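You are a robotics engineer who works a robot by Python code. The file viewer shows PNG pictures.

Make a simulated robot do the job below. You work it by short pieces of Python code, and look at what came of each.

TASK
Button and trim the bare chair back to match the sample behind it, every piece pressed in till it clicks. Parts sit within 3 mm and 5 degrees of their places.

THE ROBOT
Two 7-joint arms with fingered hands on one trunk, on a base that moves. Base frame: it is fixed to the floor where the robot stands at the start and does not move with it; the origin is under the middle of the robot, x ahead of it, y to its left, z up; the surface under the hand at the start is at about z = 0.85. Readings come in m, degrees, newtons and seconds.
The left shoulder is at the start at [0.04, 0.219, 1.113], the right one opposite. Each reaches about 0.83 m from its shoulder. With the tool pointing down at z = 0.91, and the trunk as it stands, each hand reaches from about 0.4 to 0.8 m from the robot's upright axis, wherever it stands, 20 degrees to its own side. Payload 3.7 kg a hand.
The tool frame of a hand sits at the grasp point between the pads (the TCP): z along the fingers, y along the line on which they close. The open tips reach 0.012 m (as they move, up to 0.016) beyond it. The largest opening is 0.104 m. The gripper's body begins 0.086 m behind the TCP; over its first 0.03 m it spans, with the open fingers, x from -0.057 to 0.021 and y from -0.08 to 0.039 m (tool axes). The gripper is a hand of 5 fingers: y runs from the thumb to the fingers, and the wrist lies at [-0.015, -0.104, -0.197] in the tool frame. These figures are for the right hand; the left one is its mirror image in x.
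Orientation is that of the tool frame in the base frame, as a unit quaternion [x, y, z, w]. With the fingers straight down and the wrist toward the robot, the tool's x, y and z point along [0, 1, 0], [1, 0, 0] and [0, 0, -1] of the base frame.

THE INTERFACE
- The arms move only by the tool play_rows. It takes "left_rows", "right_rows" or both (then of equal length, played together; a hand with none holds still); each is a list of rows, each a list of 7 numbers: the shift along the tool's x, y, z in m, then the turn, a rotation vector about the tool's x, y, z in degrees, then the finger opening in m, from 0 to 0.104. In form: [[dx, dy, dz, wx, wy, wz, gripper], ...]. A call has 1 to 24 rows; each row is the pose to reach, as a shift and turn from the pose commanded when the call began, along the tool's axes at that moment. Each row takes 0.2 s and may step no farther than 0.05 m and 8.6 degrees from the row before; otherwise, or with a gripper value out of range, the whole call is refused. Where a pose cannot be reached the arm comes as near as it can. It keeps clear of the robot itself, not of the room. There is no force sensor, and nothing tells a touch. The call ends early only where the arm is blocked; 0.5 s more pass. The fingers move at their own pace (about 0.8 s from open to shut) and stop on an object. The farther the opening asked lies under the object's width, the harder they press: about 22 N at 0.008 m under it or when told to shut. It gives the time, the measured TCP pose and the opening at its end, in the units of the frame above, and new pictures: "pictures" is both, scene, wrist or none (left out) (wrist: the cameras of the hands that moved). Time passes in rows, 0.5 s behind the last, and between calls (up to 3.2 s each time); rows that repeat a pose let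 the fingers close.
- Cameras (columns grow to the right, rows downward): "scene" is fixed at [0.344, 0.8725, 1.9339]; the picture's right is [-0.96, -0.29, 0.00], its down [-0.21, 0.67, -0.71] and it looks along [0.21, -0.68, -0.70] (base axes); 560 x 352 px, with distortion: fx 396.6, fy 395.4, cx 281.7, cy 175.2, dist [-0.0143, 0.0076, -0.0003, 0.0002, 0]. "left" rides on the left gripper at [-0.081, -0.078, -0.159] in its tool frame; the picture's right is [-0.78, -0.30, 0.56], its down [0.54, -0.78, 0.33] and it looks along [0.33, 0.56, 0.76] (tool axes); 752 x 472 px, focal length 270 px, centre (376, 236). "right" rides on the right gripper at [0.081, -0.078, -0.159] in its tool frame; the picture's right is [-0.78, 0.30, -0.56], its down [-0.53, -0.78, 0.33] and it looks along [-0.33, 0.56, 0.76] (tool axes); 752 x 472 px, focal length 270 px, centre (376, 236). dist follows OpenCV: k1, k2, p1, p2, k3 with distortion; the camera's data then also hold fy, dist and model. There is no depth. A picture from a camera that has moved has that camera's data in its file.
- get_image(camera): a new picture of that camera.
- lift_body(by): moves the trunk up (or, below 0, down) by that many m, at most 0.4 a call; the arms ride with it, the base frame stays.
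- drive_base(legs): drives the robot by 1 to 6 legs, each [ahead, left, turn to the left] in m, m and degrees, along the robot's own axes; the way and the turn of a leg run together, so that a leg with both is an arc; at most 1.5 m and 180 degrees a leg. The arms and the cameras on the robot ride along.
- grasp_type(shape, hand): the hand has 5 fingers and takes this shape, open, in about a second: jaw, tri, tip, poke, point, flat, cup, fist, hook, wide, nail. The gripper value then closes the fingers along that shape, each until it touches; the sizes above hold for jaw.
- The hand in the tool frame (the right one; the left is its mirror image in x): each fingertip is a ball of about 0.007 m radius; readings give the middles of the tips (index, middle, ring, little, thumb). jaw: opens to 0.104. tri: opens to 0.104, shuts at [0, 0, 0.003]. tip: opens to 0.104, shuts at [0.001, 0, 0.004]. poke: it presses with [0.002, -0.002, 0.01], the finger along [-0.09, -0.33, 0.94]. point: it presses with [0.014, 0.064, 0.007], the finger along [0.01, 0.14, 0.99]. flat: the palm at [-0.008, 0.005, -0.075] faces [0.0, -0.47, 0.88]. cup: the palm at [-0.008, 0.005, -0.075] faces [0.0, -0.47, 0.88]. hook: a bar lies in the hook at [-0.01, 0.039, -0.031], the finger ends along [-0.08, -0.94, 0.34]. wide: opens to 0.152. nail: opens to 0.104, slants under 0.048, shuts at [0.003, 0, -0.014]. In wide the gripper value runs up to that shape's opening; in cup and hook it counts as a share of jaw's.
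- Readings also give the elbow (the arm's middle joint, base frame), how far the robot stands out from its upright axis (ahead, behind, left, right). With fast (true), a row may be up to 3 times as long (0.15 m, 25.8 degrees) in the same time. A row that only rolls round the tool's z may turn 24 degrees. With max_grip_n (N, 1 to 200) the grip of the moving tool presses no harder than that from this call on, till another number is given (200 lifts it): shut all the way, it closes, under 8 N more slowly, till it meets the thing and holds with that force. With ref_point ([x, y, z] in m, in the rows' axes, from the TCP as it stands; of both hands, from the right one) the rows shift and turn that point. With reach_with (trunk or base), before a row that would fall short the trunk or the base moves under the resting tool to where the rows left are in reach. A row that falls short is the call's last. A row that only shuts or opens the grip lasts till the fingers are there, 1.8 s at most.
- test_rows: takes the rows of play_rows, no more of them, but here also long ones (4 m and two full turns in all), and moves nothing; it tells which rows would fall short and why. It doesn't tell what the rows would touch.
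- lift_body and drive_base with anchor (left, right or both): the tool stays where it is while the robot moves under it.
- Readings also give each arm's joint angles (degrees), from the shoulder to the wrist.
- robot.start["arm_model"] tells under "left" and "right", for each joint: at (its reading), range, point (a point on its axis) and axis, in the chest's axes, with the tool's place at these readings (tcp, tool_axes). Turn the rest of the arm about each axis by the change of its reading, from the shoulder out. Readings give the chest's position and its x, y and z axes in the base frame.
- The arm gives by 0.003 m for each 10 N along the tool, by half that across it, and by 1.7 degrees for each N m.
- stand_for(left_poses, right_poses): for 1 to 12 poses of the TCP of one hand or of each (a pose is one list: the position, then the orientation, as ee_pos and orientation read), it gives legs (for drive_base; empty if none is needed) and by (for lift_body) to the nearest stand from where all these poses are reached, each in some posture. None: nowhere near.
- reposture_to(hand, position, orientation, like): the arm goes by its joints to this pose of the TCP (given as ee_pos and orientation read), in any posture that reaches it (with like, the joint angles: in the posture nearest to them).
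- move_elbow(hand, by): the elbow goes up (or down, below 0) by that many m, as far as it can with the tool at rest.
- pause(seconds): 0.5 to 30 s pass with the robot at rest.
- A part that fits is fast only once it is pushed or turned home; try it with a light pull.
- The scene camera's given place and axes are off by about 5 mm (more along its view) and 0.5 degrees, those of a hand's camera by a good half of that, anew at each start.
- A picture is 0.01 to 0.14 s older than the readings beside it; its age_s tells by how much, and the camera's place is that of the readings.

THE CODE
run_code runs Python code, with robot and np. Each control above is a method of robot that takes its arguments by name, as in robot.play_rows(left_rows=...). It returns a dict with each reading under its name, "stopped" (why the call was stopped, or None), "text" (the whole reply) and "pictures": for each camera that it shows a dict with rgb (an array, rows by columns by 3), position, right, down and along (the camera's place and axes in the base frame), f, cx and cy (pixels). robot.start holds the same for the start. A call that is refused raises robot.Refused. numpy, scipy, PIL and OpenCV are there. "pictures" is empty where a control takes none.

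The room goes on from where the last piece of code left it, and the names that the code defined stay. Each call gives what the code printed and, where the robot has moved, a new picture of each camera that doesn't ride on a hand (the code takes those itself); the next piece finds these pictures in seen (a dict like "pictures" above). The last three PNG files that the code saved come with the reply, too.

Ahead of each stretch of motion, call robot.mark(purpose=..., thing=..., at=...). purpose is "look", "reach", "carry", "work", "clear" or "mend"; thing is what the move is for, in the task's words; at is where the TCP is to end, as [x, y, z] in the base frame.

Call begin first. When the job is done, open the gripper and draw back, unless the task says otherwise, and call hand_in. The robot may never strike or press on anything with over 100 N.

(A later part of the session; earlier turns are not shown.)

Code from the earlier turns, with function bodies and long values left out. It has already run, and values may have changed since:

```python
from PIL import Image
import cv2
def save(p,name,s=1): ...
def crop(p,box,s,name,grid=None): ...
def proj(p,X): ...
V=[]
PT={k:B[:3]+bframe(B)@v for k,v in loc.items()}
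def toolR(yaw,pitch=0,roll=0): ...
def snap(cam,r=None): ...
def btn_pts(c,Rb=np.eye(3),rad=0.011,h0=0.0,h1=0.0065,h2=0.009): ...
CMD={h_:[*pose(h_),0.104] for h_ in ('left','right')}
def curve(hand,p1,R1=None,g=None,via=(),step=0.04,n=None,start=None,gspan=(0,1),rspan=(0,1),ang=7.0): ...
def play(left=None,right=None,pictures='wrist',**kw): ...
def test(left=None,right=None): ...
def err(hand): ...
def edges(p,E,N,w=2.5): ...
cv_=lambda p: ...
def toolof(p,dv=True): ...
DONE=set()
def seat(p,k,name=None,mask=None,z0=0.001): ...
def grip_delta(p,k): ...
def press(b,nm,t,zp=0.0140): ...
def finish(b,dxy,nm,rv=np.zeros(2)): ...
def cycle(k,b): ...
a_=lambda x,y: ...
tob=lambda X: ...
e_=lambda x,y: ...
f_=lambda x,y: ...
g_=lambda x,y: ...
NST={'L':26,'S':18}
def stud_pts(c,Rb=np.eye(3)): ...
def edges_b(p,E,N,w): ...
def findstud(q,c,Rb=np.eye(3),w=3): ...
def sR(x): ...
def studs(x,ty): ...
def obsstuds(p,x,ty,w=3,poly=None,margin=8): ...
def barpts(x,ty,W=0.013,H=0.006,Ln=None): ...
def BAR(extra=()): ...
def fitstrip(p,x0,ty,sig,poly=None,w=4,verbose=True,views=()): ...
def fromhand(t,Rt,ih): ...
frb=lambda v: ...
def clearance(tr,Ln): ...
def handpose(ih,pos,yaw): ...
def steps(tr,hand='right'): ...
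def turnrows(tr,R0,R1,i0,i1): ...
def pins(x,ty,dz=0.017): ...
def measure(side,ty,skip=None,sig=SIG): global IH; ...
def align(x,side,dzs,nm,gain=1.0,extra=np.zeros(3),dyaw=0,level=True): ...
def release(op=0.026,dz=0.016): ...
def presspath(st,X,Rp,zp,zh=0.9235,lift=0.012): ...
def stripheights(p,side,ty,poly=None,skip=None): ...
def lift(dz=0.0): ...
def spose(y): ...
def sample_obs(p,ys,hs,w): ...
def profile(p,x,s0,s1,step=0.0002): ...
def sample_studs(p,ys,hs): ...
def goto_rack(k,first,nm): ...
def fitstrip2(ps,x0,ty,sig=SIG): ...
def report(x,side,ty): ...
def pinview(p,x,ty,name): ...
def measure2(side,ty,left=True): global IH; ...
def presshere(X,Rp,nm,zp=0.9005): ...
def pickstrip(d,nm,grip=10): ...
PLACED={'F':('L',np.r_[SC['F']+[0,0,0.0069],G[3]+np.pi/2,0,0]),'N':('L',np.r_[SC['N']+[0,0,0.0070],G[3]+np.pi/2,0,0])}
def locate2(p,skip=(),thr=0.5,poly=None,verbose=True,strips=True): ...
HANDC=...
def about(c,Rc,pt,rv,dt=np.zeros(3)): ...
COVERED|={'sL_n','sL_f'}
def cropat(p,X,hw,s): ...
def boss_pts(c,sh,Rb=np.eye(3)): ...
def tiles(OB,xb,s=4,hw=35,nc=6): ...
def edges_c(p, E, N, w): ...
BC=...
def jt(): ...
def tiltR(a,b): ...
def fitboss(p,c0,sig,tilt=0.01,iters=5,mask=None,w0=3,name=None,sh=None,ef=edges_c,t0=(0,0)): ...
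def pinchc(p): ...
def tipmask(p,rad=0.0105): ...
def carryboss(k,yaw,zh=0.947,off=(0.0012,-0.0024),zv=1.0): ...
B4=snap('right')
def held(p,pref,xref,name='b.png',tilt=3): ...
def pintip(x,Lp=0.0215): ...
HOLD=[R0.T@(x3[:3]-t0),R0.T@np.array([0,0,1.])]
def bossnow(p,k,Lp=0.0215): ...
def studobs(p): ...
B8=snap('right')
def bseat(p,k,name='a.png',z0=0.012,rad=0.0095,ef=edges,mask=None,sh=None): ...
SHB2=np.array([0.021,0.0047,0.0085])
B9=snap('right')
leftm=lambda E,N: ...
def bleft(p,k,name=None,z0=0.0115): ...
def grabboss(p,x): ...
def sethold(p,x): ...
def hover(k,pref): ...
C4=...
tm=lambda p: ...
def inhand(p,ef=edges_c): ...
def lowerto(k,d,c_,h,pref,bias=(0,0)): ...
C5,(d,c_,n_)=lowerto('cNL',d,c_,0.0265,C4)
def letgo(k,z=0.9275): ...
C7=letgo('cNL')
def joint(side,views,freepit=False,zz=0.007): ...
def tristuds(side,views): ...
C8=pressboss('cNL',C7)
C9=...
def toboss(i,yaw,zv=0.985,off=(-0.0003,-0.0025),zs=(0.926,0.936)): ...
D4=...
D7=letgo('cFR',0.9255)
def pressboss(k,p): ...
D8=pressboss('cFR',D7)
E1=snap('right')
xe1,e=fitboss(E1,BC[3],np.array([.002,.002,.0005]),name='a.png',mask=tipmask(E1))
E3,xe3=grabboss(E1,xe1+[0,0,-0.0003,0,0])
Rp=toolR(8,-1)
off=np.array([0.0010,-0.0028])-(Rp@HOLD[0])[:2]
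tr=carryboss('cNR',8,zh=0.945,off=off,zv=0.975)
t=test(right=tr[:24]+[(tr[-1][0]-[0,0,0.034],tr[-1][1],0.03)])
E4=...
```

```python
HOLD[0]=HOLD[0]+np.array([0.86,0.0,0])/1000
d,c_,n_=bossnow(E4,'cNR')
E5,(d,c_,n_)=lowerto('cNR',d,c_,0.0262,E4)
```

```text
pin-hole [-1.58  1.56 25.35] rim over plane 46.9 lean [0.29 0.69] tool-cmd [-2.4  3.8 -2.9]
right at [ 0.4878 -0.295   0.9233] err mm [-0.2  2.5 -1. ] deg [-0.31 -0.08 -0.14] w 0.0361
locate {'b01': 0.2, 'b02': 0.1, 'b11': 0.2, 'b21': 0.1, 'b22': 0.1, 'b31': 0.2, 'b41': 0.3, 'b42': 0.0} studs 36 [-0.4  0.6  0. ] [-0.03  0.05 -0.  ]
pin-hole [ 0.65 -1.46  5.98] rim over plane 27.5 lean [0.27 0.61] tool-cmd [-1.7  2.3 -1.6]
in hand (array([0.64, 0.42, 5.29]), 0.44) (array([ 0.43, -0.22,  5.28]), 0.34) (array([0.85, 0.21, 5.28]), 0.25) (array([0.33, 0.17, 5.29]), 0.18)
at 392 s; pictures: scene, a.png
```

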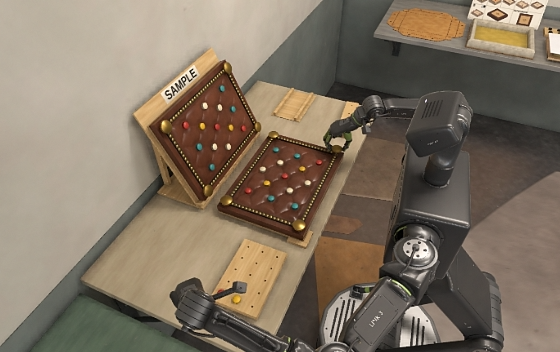

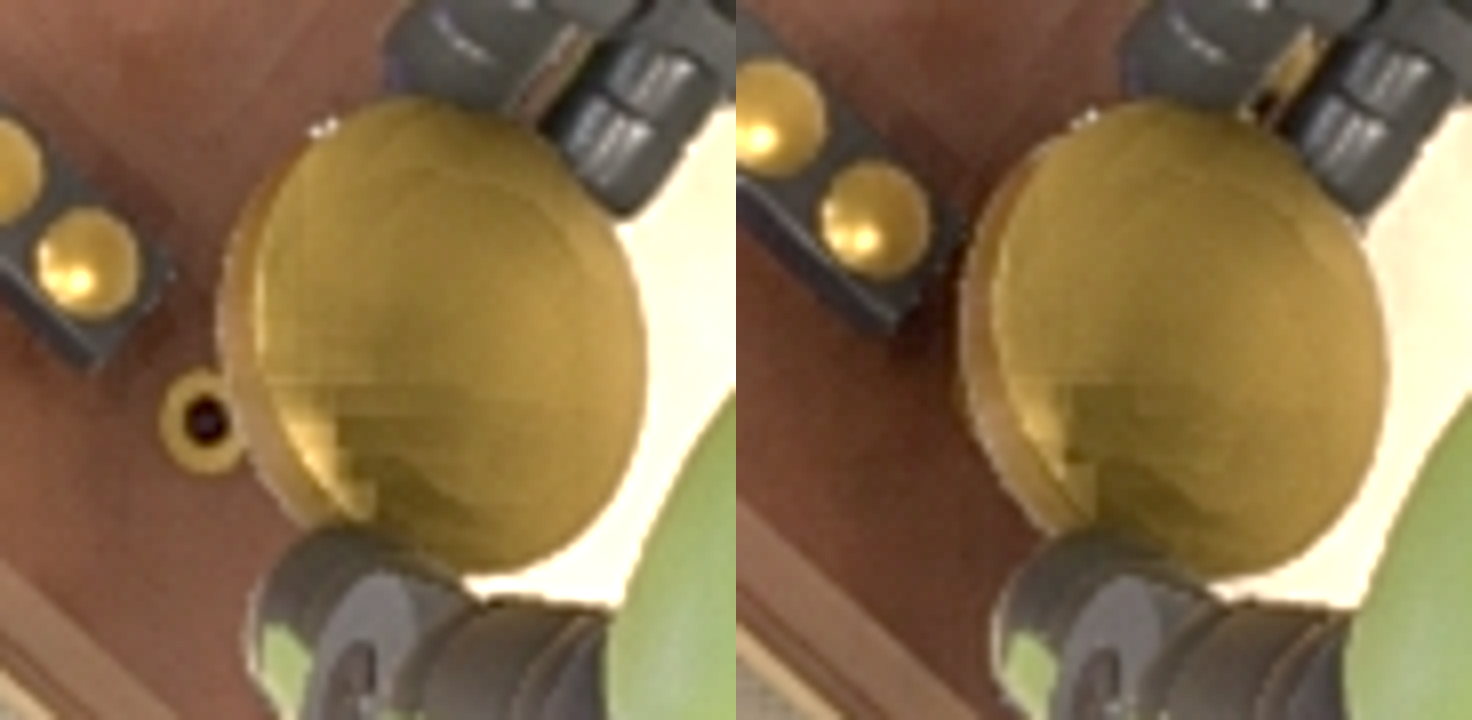

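```python
HOLD[0]=HOLD[0]+np.array([-0.4,-0.3,0])/1000
d,c_,n_=bossnow(E5,'cNR')
E6,(d,c_,n_)=lowerto('cNR',d*0.85,c_,0.0252,E5)
```

```text
pin-hole [ 0.4  -1.9   5.98] rim over plane 27.5 lean [0.27 0.61] tool-cmd [-1.7  2.3 -1.6]
right at [ 0.4887 -0.2943  0.9209] err mm [ 1.1  1.6 -1.2] deg [-0.39 -0.   -0.14] w 0.0361
locate {'b01': 0.2, 'b02': 0.1, 'b11': 0.2, 'b21': 0.1, 'b22': 0.1, 'b31': 0.2, 'b41': 0.3, 'b42': 0.1} studs 36 [0.4 0.7 0.5] [-0.01  0.15  0.02]
pin-hole [ 0.31 -0.37  3.7 ] rim over plane 25.2 lean [0.36 0.66] tool-cmd [-1.4  2.3 -1.6]
in hand (array([ 0.43, -0.22,  5.28]), 0.34) (array([ 0.42, -0.2 ,  5.28]), 0.34) (array([0.33, 0.17, 5.29]), 0.18) (array([0.23, 0.22, 5.29]), 0.19)
at 393 s; pictures: scene, a.png
```

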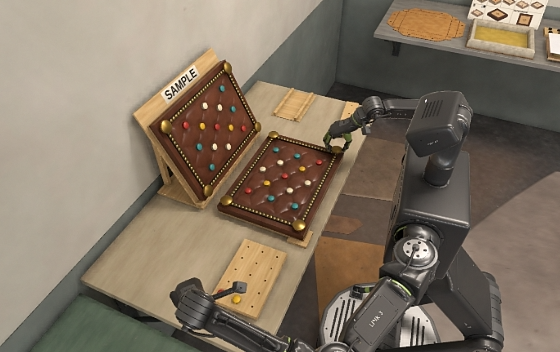

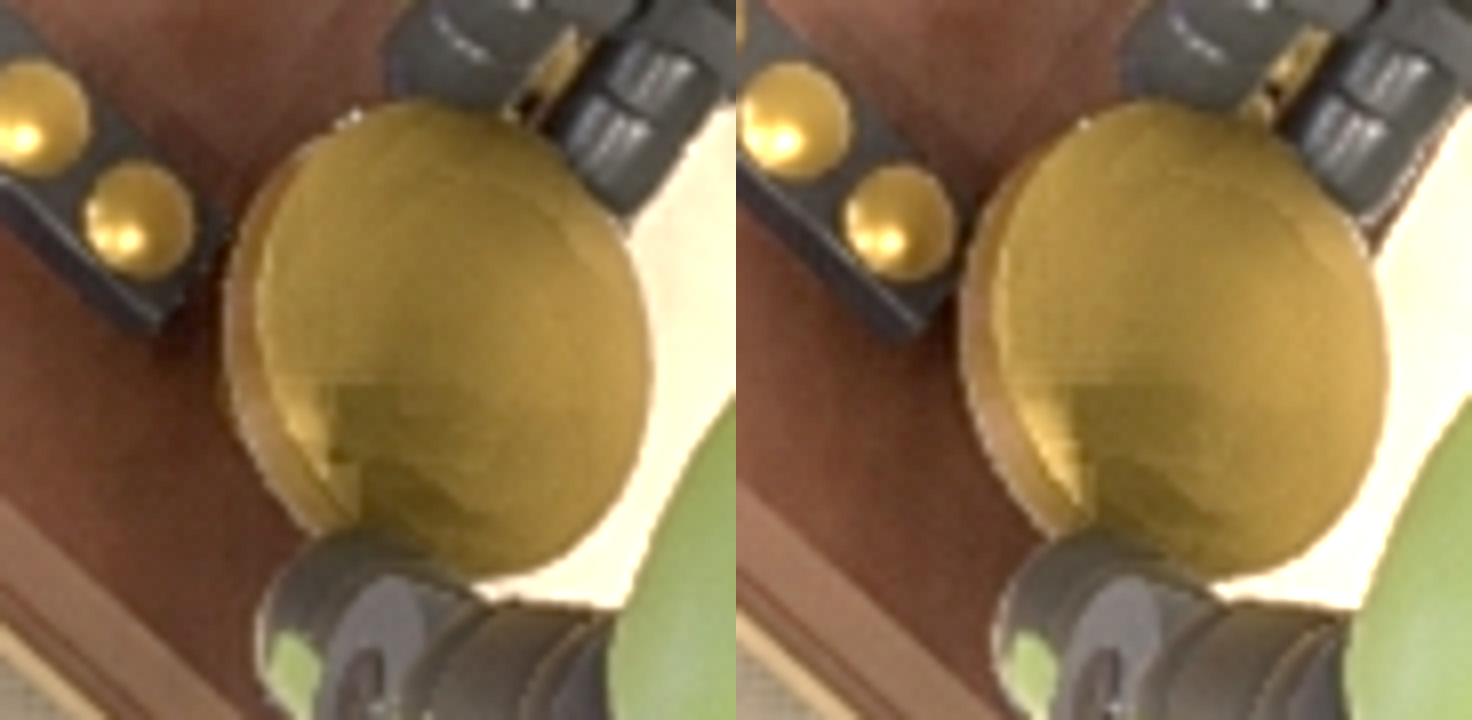

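```python
E7,(d,c_,n_)=lowerto('cNR',d*0.7,c_,0.0165,E6)
```

```text
right at [ 0.4876 -0.2942  0.9127] err mm [ 0.2  1.5 -0.7] deg [-0.32  0.08 -0.14] w 0.0366
locate {'b01': 0.3, 'b02': 0.1, 'b11': 0.2, 'b21': 0.2, 'b22': 0.1, 'b31': 0.2, 'b41': 0.3, 'b42': 0.1} studs 34 [0.6 0.1 1.1] [-0.02  0.03 -0.07]
pin-hole [-0.19 -0.05 -4.98] rim over plane 16.5 lean [0.33 0.65] tool-cmd [-1.7  2.3 -1.6]
in hand (array([ 0.42, -0.2 ,  5.28]), 0.34) (array([ 1.12, -0.29,  5.27]), 0.34) (array([0.23, 0.22, 5.29]), 0.19) (array([0.75, 0.01, 5.28]), 0.24)
at 394 s; pictures: scene, a.png
```

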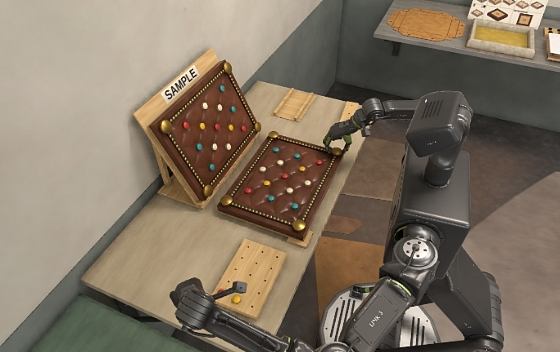

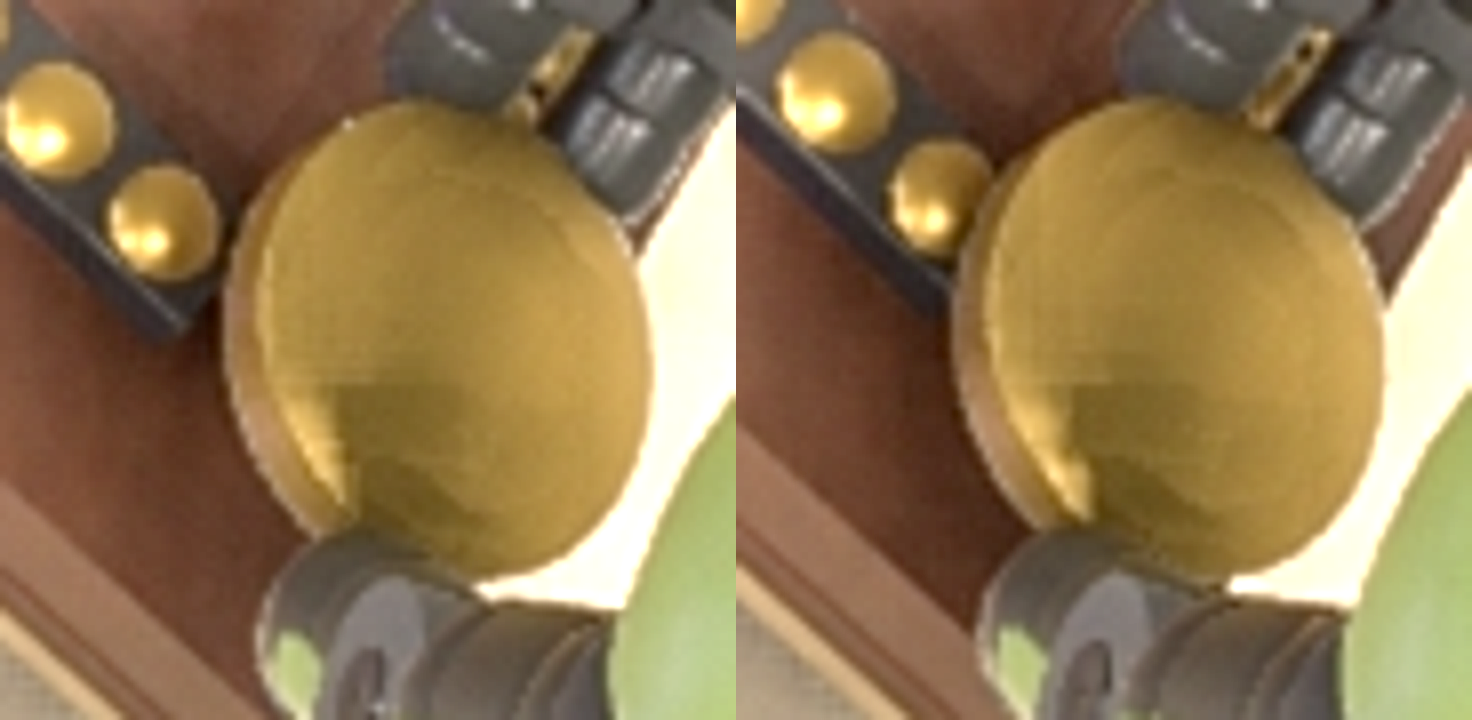

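```python
E8=letgo('cNR',0.9265);print(toolof(E8)[0]-CMD['right'][0])
```

```text
right at [ 0.4871 -0.292   0.9258] err mm [-0.3  3.7 -0.7] deg [-0.47 -0.09 -0.14] w 0.052
locate {'b01': 0.1, 'b02': 0.1, 'b11': 0.2, 'b21': 0.2, 'b22': 0.0, 'b31': 0.2, 'b41': 0.3, 'b42': 0.1} studs 34 [1.  1.2 0.5] [-0.06  0.17  0.04]
cNR rim bottom vs hole [ 0.   0.  12.6] rms 0.46
cNR rim bottom (near edge) 11.53 rms 0.38
[-0.0021  0.003  -0.0016]
at 396 s; pictures: scene, a.png
```

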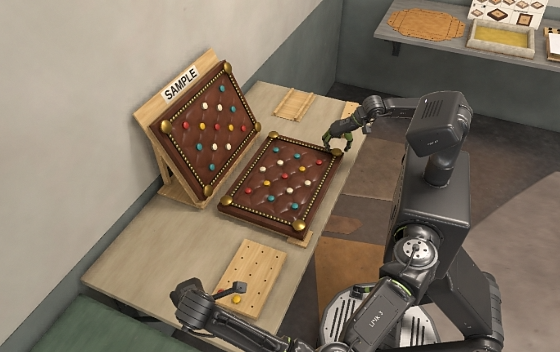

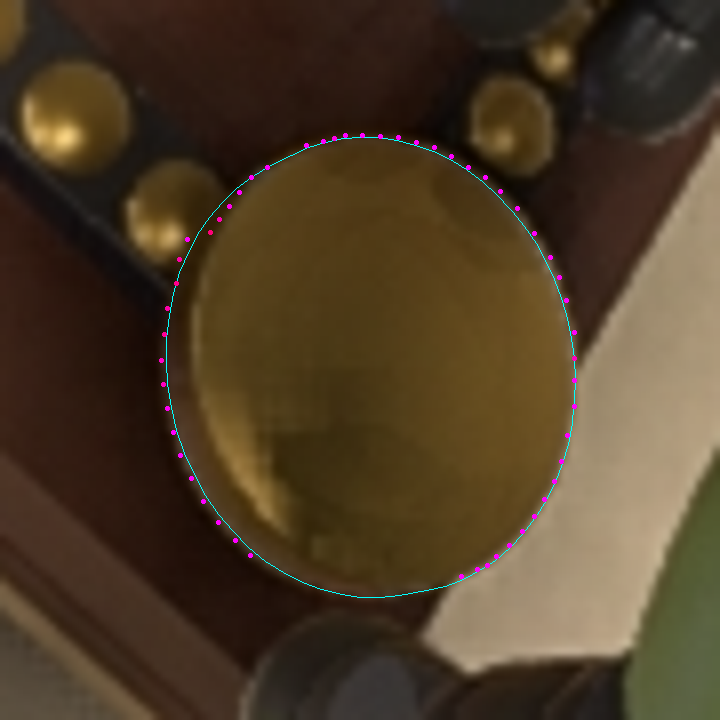

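```python
E9=pressboss('cNR',E8);COVERED.add('cNR')
```

```text
right at [ 0.4868 -0.2934  0.9225] err mm [-1.2  2.5  9.3] deg [-0.52 -0.5  -0.3 ] w 0.0
locate {'b01': 0.2, 'b02': 0.1, 'b11': 0.2, 'b21': 0.1, 'b22': 0.1, 'b31': 0.2, 'b41': 0.3, 'b42': 0.1} studs 36 [-0.2 -0.1  0.8] [-0.04  0.09  0.03]
tool [ 0.4856 -0.2935  0.9218] [[ 0.0093  0.0025  0.0036]
 [-0.0084  0.0013  0.0031]
 [ 0.     -0.0051  0.002 ]]
cNR rim bottom (near edge) 11.53 rms 0.38
cNR rim bottom (near edge) 10.09 rms 0.4
at 399 s; pictures: scene, a.png, b.png
```

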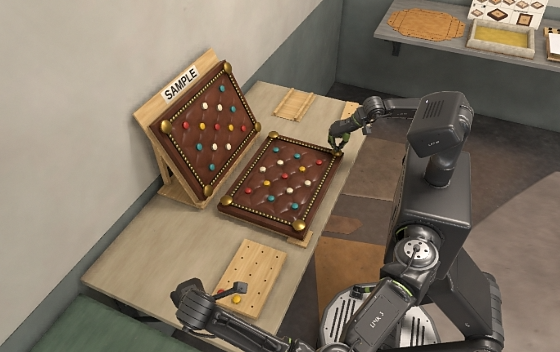

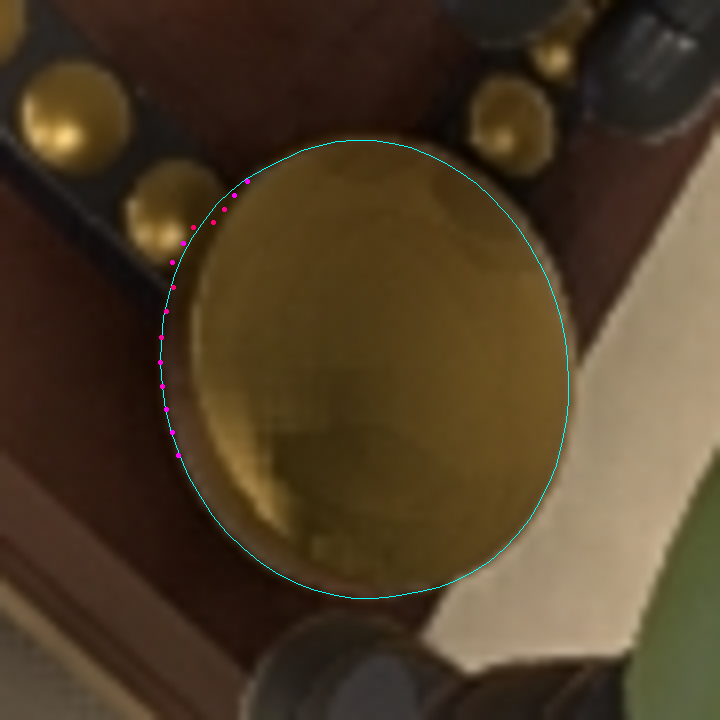

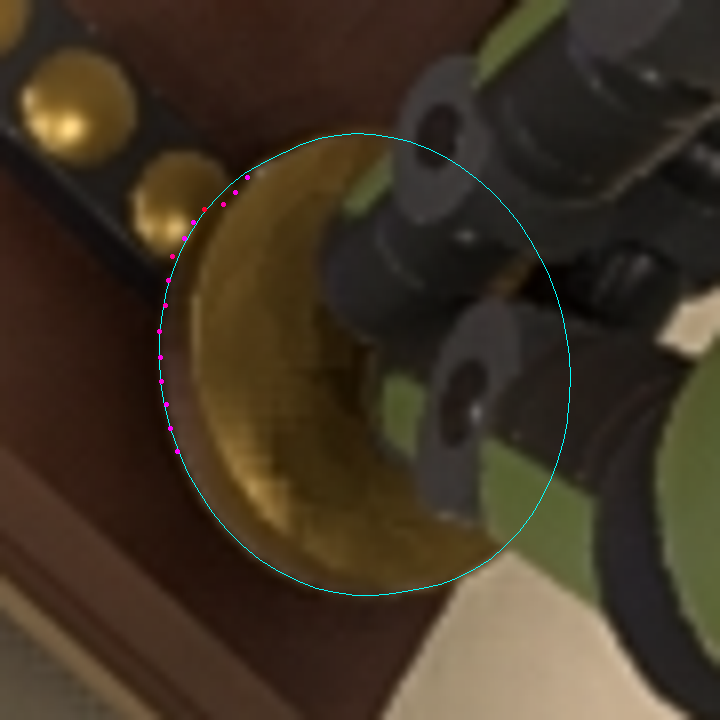

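```python
c,Rc,g=CMD['right']
robot.mark(purpose='clear',thing='corner boss',at=[float(c[0]),float(c[1]),0.945])
play(right=[(np.r_[c[:2],0.924],Rc,0.0),(np.r_[c[:2],0.934],Rc,0.02),(np.r_[c[:2],0.945],Rc,0.07)]);print(err('right'))
F1=snap('right');locate2(F1);bseat(F1,'cNR','a.png',z0=0.0115);bleft(F1,'cNR',None,0.0105)
def farboss(p,k,nm):
    x,e=fitboss(p,PT[k]+[0,0,0.0115],np.array([.00001,.00001,.004]),name=nm,ef=edges,sh=SHB2,w0=2,mask=lambda E,N:((E[:,0]>4)&(E[:,1]>4))*1.0)
    print(p['id'],k,round((x[2]-PT[k][2])*1000,2),e)
farboss(C9,'cFL','b.png')
for p in (E4,E5,E6,E7,E8,F1): farboss(p,'cFR','c.png')
```

```text
right at [ 0.4884 -0.2931  0.9447] err mm [ 0.4  2.8 -0.3] deg [-0.31 -0.08 -0.21] w 0.0598
locate {'b01': 0.1, 'b02': 0.1, 'b11': 0.1, 'b21': 0.0, 'b22': 0.1, 'b30': 0.3, 'b31': 0.3, 'b41': 0.3, 'b42': 0.1} studs 39 [-0.3  0.9  0. ] [ 0.03  0.06 -0.04]
cNR rim bottom vs hole [-0.    0.   11.53] rms 0.41
cNR rim bottom (near edge) 10.66 rms 0.39
Traceback (most recent call last):
  File "code153", line 8, in <module>
    farboss(C9,'cFL','b.png')
    ~~~~~~~^^^^^^^^^^^^^^^^^^
  File "code153", line 6, in farboss
    x,e=fitboss(p,PT[k]+[0,0,0.0115],np.array([.00001,.00001,.004]),name=nm,ef=edges,sh=SHB2,w0=2,mask=lambda E,N:((E[:,0]>4)&(E[:,1]>4))*1.0)
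        ~~~~~~~^^^^^^^^^^^^^^^^^^^^^^^^^^^^^^^^^^^^^^^^^^^^^^^^^^^^^^^^^^^^^^^^^^^^^^^^^^^^^^^^^^^^^^^^^^^^^^^^^^^^^^^^^^^^^^^^^^^^^^^^^^^^^^^
  File "code112", line 9, in fitboss
    s=least_squares(f,x,x_scale=0.001,loss='soft_l1',f_scale=1);x=s.x
ValueError: Residuals are not finite in the initial point.
at 400 s; pictures: scene, a.png
```

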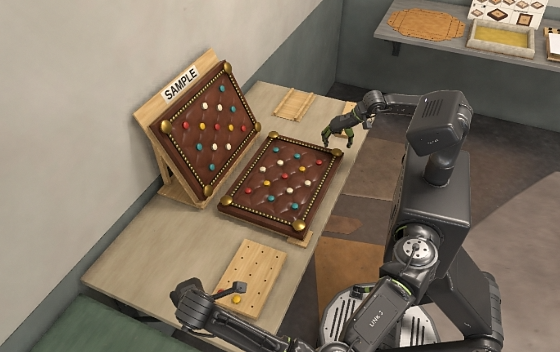

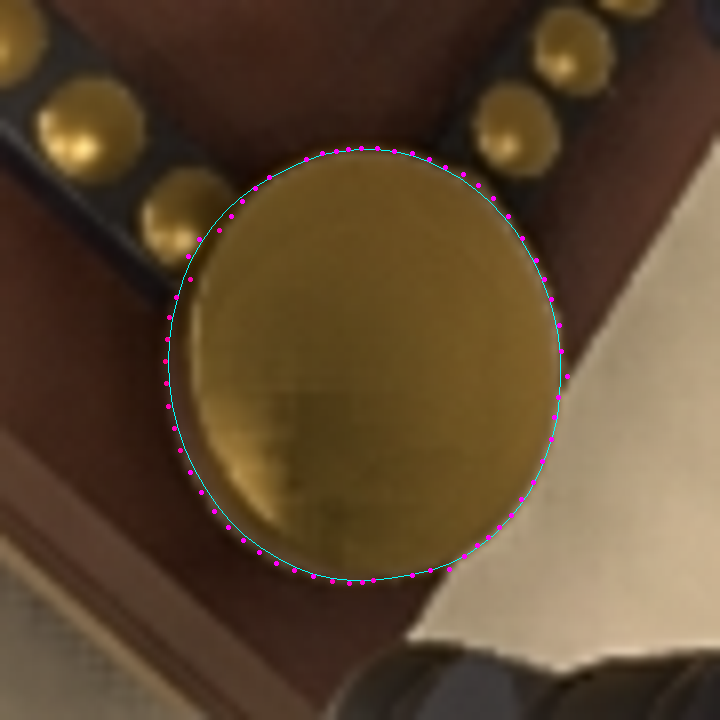

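```python
_e0=edges
def edges_s(p,E,N,w=2.5):
    with np.errstate(all='ignore'): e,g=_e0(p,E,N,w)
    bad=~np.isfinite(e).all(1);e[bad]=E[bad];g[bad]=0;return e,g
def farboss(p,k,nm,mask=None):
    x,e=fitboss(p,PT[k]+[0,0,0.0115],np.array([.00001,.00001,.004]),name=nm,ef=edges_s,sh=SHB3,w0=2,mask=mask or (lambda E,N:((E[:,0]>4)&(E[:,1]>4))*1.0))
    return round((x[2]-PT[k][2])*1000,2),e
SHB3=np.array([0.0212,0.0049,0.0085])
print('cFL',farboss(C9,'cFL','a.png'))
print('cFR',[farboss(p,'cFR','b.png') for p in (E4,E5,E6,E7,E8,F1)])
def localres(p,k,rad=0.075):
    out=[]
    for sd,(ty,xs) in PLACED.items():
        S=studs(xs,ty)
        for i,u,_ in obsstuds(p,xs,ty,2.5,HANDC):
            if 0<i<NST[ty]-1 and np.linalg.norm(S[i]-PT[k])<rad: out.append(u-proj(cv_(p),S[i])[0])
    return len(out),np.mean(out,0).round(2) if out else None
for p,k in ((B8,'cFL'),(C7,'cNL'),(D7,'cFR'),(E8,'cNR'),(F1,'cNR')):
    print(p['id'],k,farboss(p,k,None,tipmask(p,0.0095)),localres(p,k))
for p,k in ((B9,'cFL'),(C8,'cNL'),(D8,'cFR'),(E9,'cNR')): print(p['id'],k,localres(p,k))
```

```text
cFL (np.float64(10.52), 0.37)
cFR [(np.float64(10.42), 0.37), (np.float64(10.23), 0.29), (np.float64(10.02), 0.33), (np.float64(10.18), 0.29), (np.float64(10.19), 0.35), (np.float64(10.37), 0.37)]
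142 cFL (np.float64(12.39), 0.33) (3, array([-0.09, -0.52]))
149 cNL (np.float64(11.59), 0.31) (3, array([ 0.5 , -0.14]))
157 cFR (np.float64(11.79), 0.27) (5, array([-0.28,  0.05]))
165 cNR (np.float64(12.3), 0.4) (3, array([ 0.08, -0.08]))
167 cNR (np.float64(11.14), 0.34) (3, array([ 0.01, -0.04]))
143 cFL (3, array([-0.2 , -0.43]))
150 cNL (3, array([0.31, 0.11]))
158 cFR (6, array([-0.16,  0.03]))
166 cNR (3, array([0.12, 0.07]))
at 400 s; pictures: a.png, b.png
```

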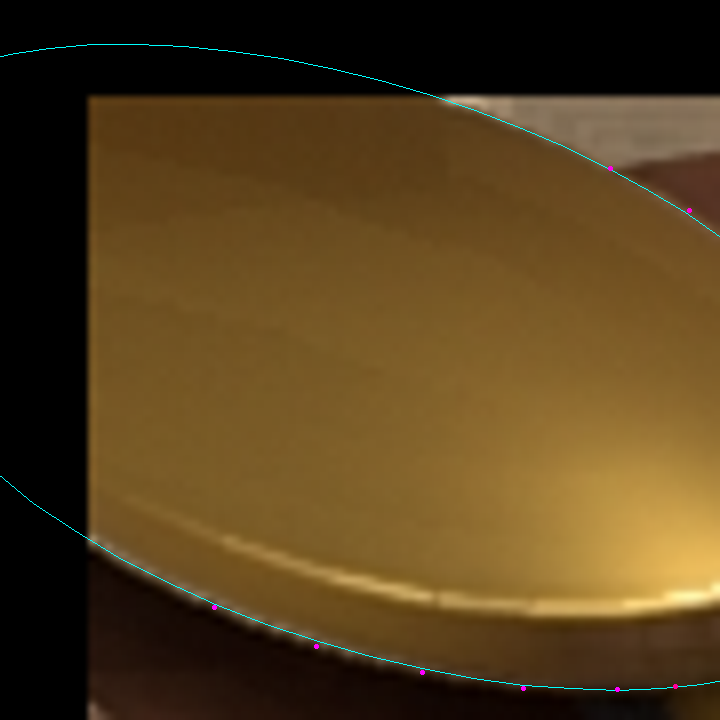

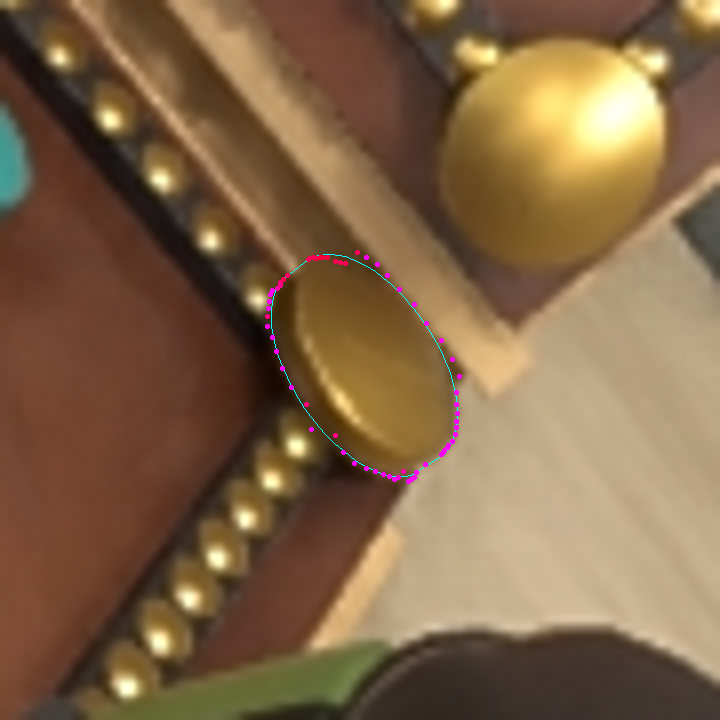

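```python
print('cNL',farboss(C9,'cNL','a.png',lambda E,N:(E[:,1]>349)*1.0),localres(C9,'cNL',0.12))
Hr=np.array([0.46,-0.55,1.0])
trr=curve('right',Hr,toolR(-22,-1),0.09,via=[np.r_[CMD['right'][0][:2]+[0.005,-0.02],1.0]],rspan=(0.25,1),step=0.045)
cl,Rl,_=CMD['left'];trl=curve('left',cl+[-0.06,0.0,0.03],Rl,0.09,n=len(trr))
print(len(trr),test(left=trl,right=trr))
```

```text
cNL (np.float64(10.78), 0.43) (5, array([ 0.39, -0.02]))
9 every row is in reach
left fingertips at the last pose, as now bent (base frame): [[0.616, 0.481, 1.016], [0.628, 0.495, 1.016], [0.635, 0.509, 1.084], [0.643, 0.518, 1.09], [0.617, 0.492, 1.017]]
right fingertips at the last pose, as now bent (base frame): [[0.502, -0.554, 0.997], [0.494, -0.57, 0.997], [0.443, -0.567, 1.058], [0.437, -0.576, 1.064], [0.42, -0.531, 0.996]]
at 400 s; pictures: scene, a.png
```

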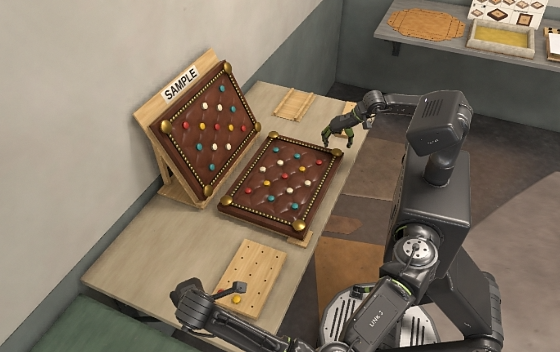

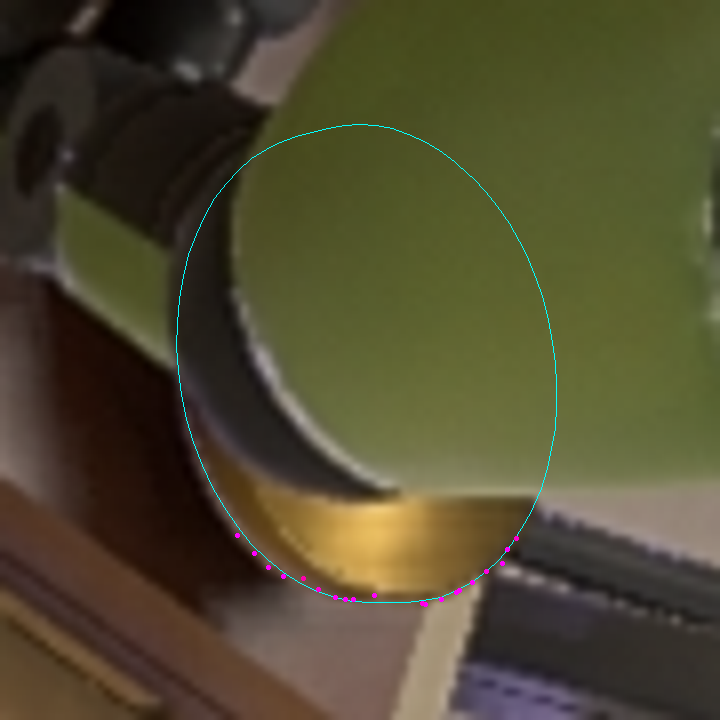

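```python
robot.mark(purpose='clear',thing='chair back',at=[float(v) for v in Hr])
r=play(left=trl,right=trr,pictures='both');print(err('right'),err('left'))
F2=snap('right');FS=snap('scene');FL_=snap('left');locate2(F2)
print([(k,farboss(F2,k,None)) for k in ('cNR','cFR','cNL','cFL') if 15<proj(cv_(F2),PT[k])[0][0]<737 and 15<proj(cv_(F2),PT[k])[0][1]<457])
save(F2,'a.png',2);crop(FS,(120,35,390,330),4,'b.png')
```

```text
right at [ 0.4602 -0.5457  1.    ] err mm [0.2 4.3 0. ] deg [-0.06 -0.06 -0.02] w 0.089 left at [0.6224 0.4878 1.0198] err mm [ 3.2  1.6 -0.2] deg [ 0.04 -0.11 -0.13] w 0.09
locate {} studs 9 [0.8 0.  1. ] [-0.04  0.07  0.02]
[]
at 403 s; pictures: scene, a.png, b.png
```

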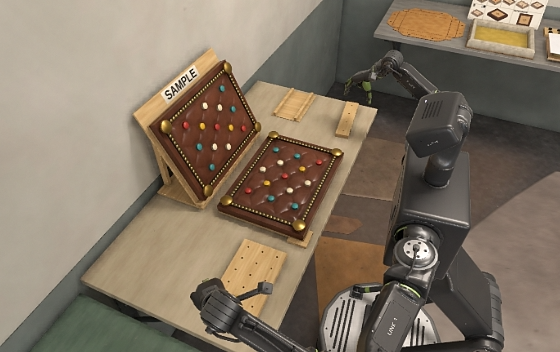

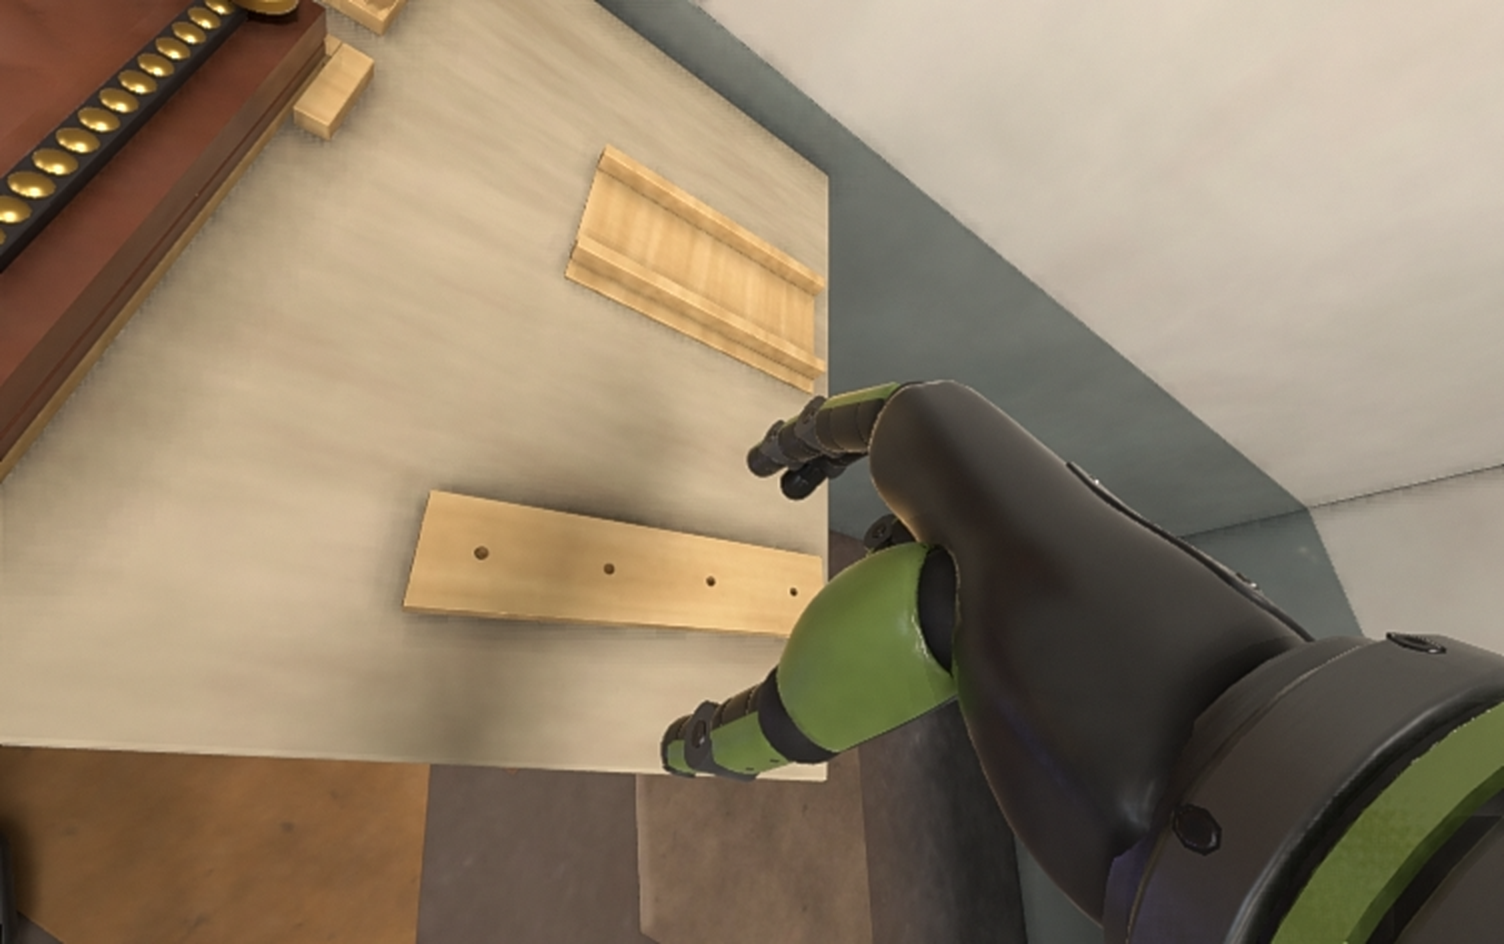

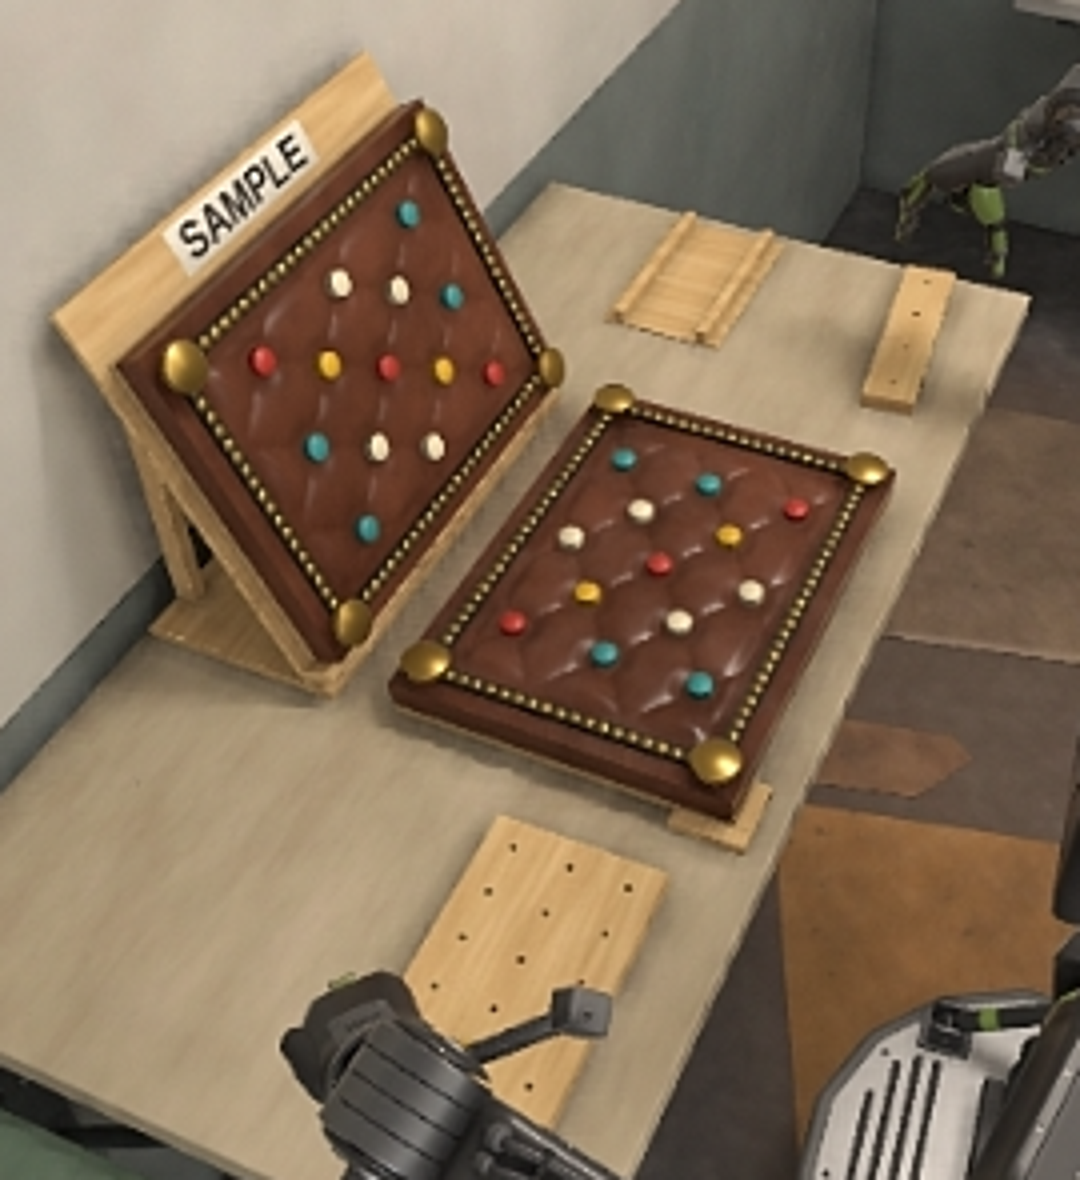

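```python
res={}
for p in (V[131],B4,C4,C5,C7,C9,D4,E4,E8,F1):
    q=cv_(p)
    for k in DONE:
        if (PT[k]-q['position'])@q['along']<0.04: continue
        E=proj(q,btn_pts(PT[k]+[0,0,0.0013]));uv=E.mean(0)
        if E.min()<4 or E[:,0].max()>747 or E[:,1].max()>467 or cv2.pointPolygonTest(HANDC,(float(uv[0]),float(uv[1])),True)>-18: continue
        try: s,e=seat(p,k,z0=0.0015)
        except ValueError: continue
        if e<0.4: res.setdefault(k,[]).append(float(s[2]))
for k in sorted(res): print(k,np.round(np.median(res[k]),2),res[k])
S0=robot.start['pictures']['scene']['rgb']
Image.fromarray(np.hstack([S0,FS['rgb']])).resize((1680,528),Image.LANCZOS).save('a.png');save(FL_,'b.png',1.2)
```

```text
b00 1.26 [1.37, 1.56, 1.25, 1.27, 1.24, 1.25]
b01 1.49 [1.57, 1.28, 1.34, 1.55, 1.48, 1.5]
b02 1.51 [1.48, 3.51, 1.51, 1.42, 1.51]
b10 1.33 [1.41, 1.33, 1.34, 1.27, 1.33]
b11 1.52 [1.61, 1.42, 1.6, 1.42, 1.52, 1.53, 1.53, 1.51]
b20 1.38 [1.45, 1.23, 1.36, 1.39]
b21 1.33 [1.1, 1.38, 1.35, 1.28, 1.3, 1.42, 1.46, 1.29]
b22 1.38 [1.61, 1.28, 1.35, 1.29, 1.37, 1.42, 1.4, 1.43]
b30 1.31 [1.37, 1.24, 1.22, 1.24, 1.49, 1.53]
b31 1.58 [1.63, 1.58, 1.61, 1.56, 1.58, 1.58, 1.55, 1.62]
b40 1.62 [1.71, 1.5, 1.62]
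b41 1.46 [1.41, 1.42, 1.45, 1.46, 1.57, 1.54, 1.62]
b42 1.22 [1.12, 1.01, 1.31, 1.18, 1.05, 1.32, 1.26, 1.34]
at 403 s; pictures: a.png, b.png
```

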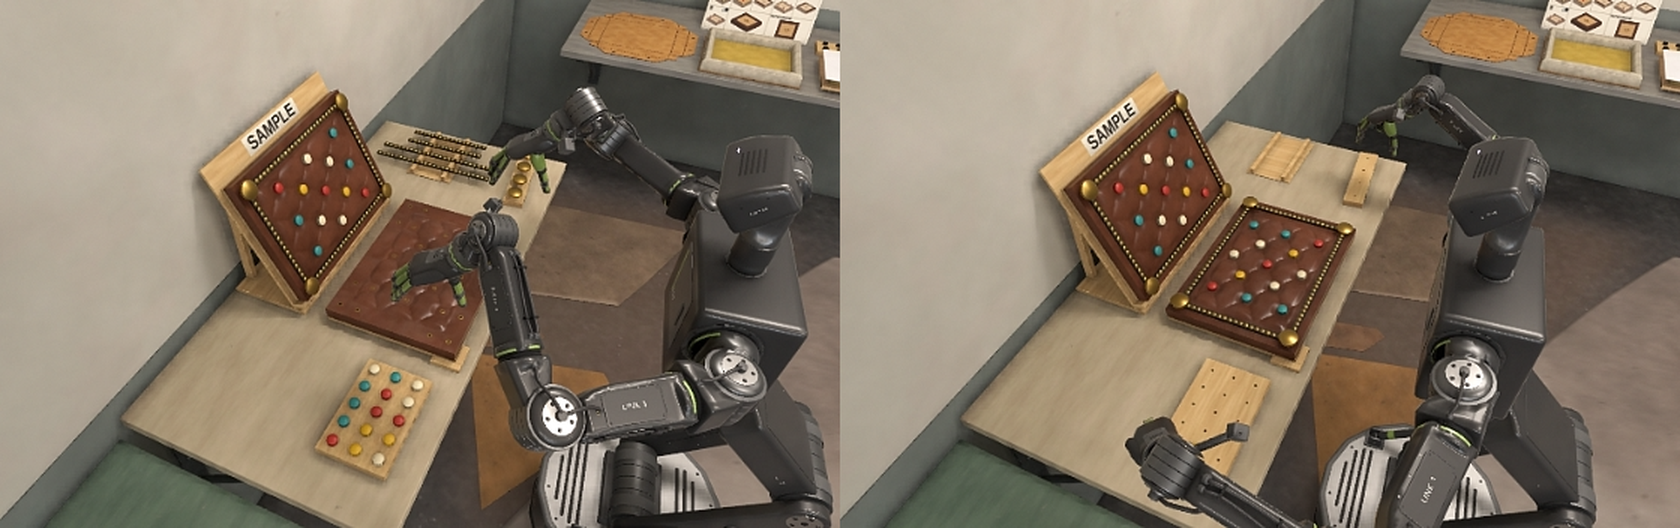

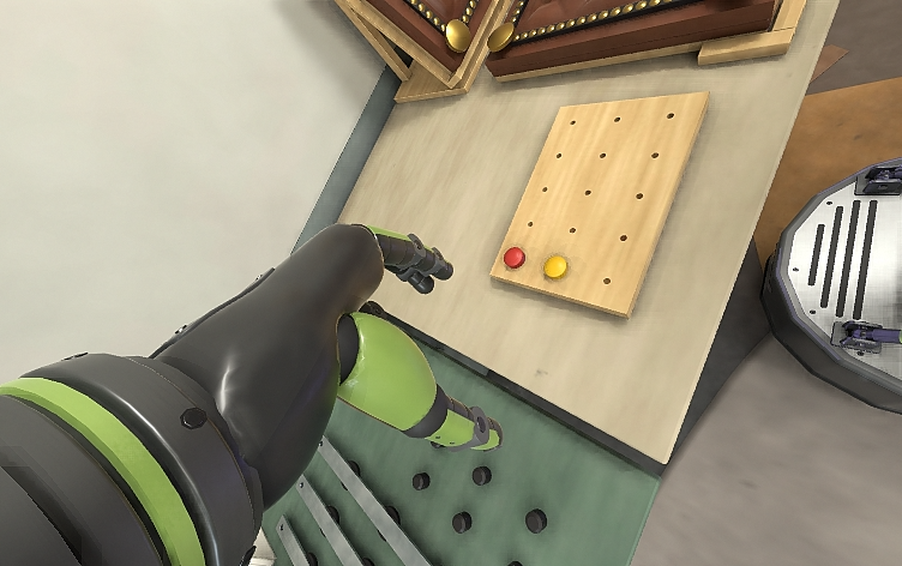

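Request:
hand_in()

```text
Handed in.
```

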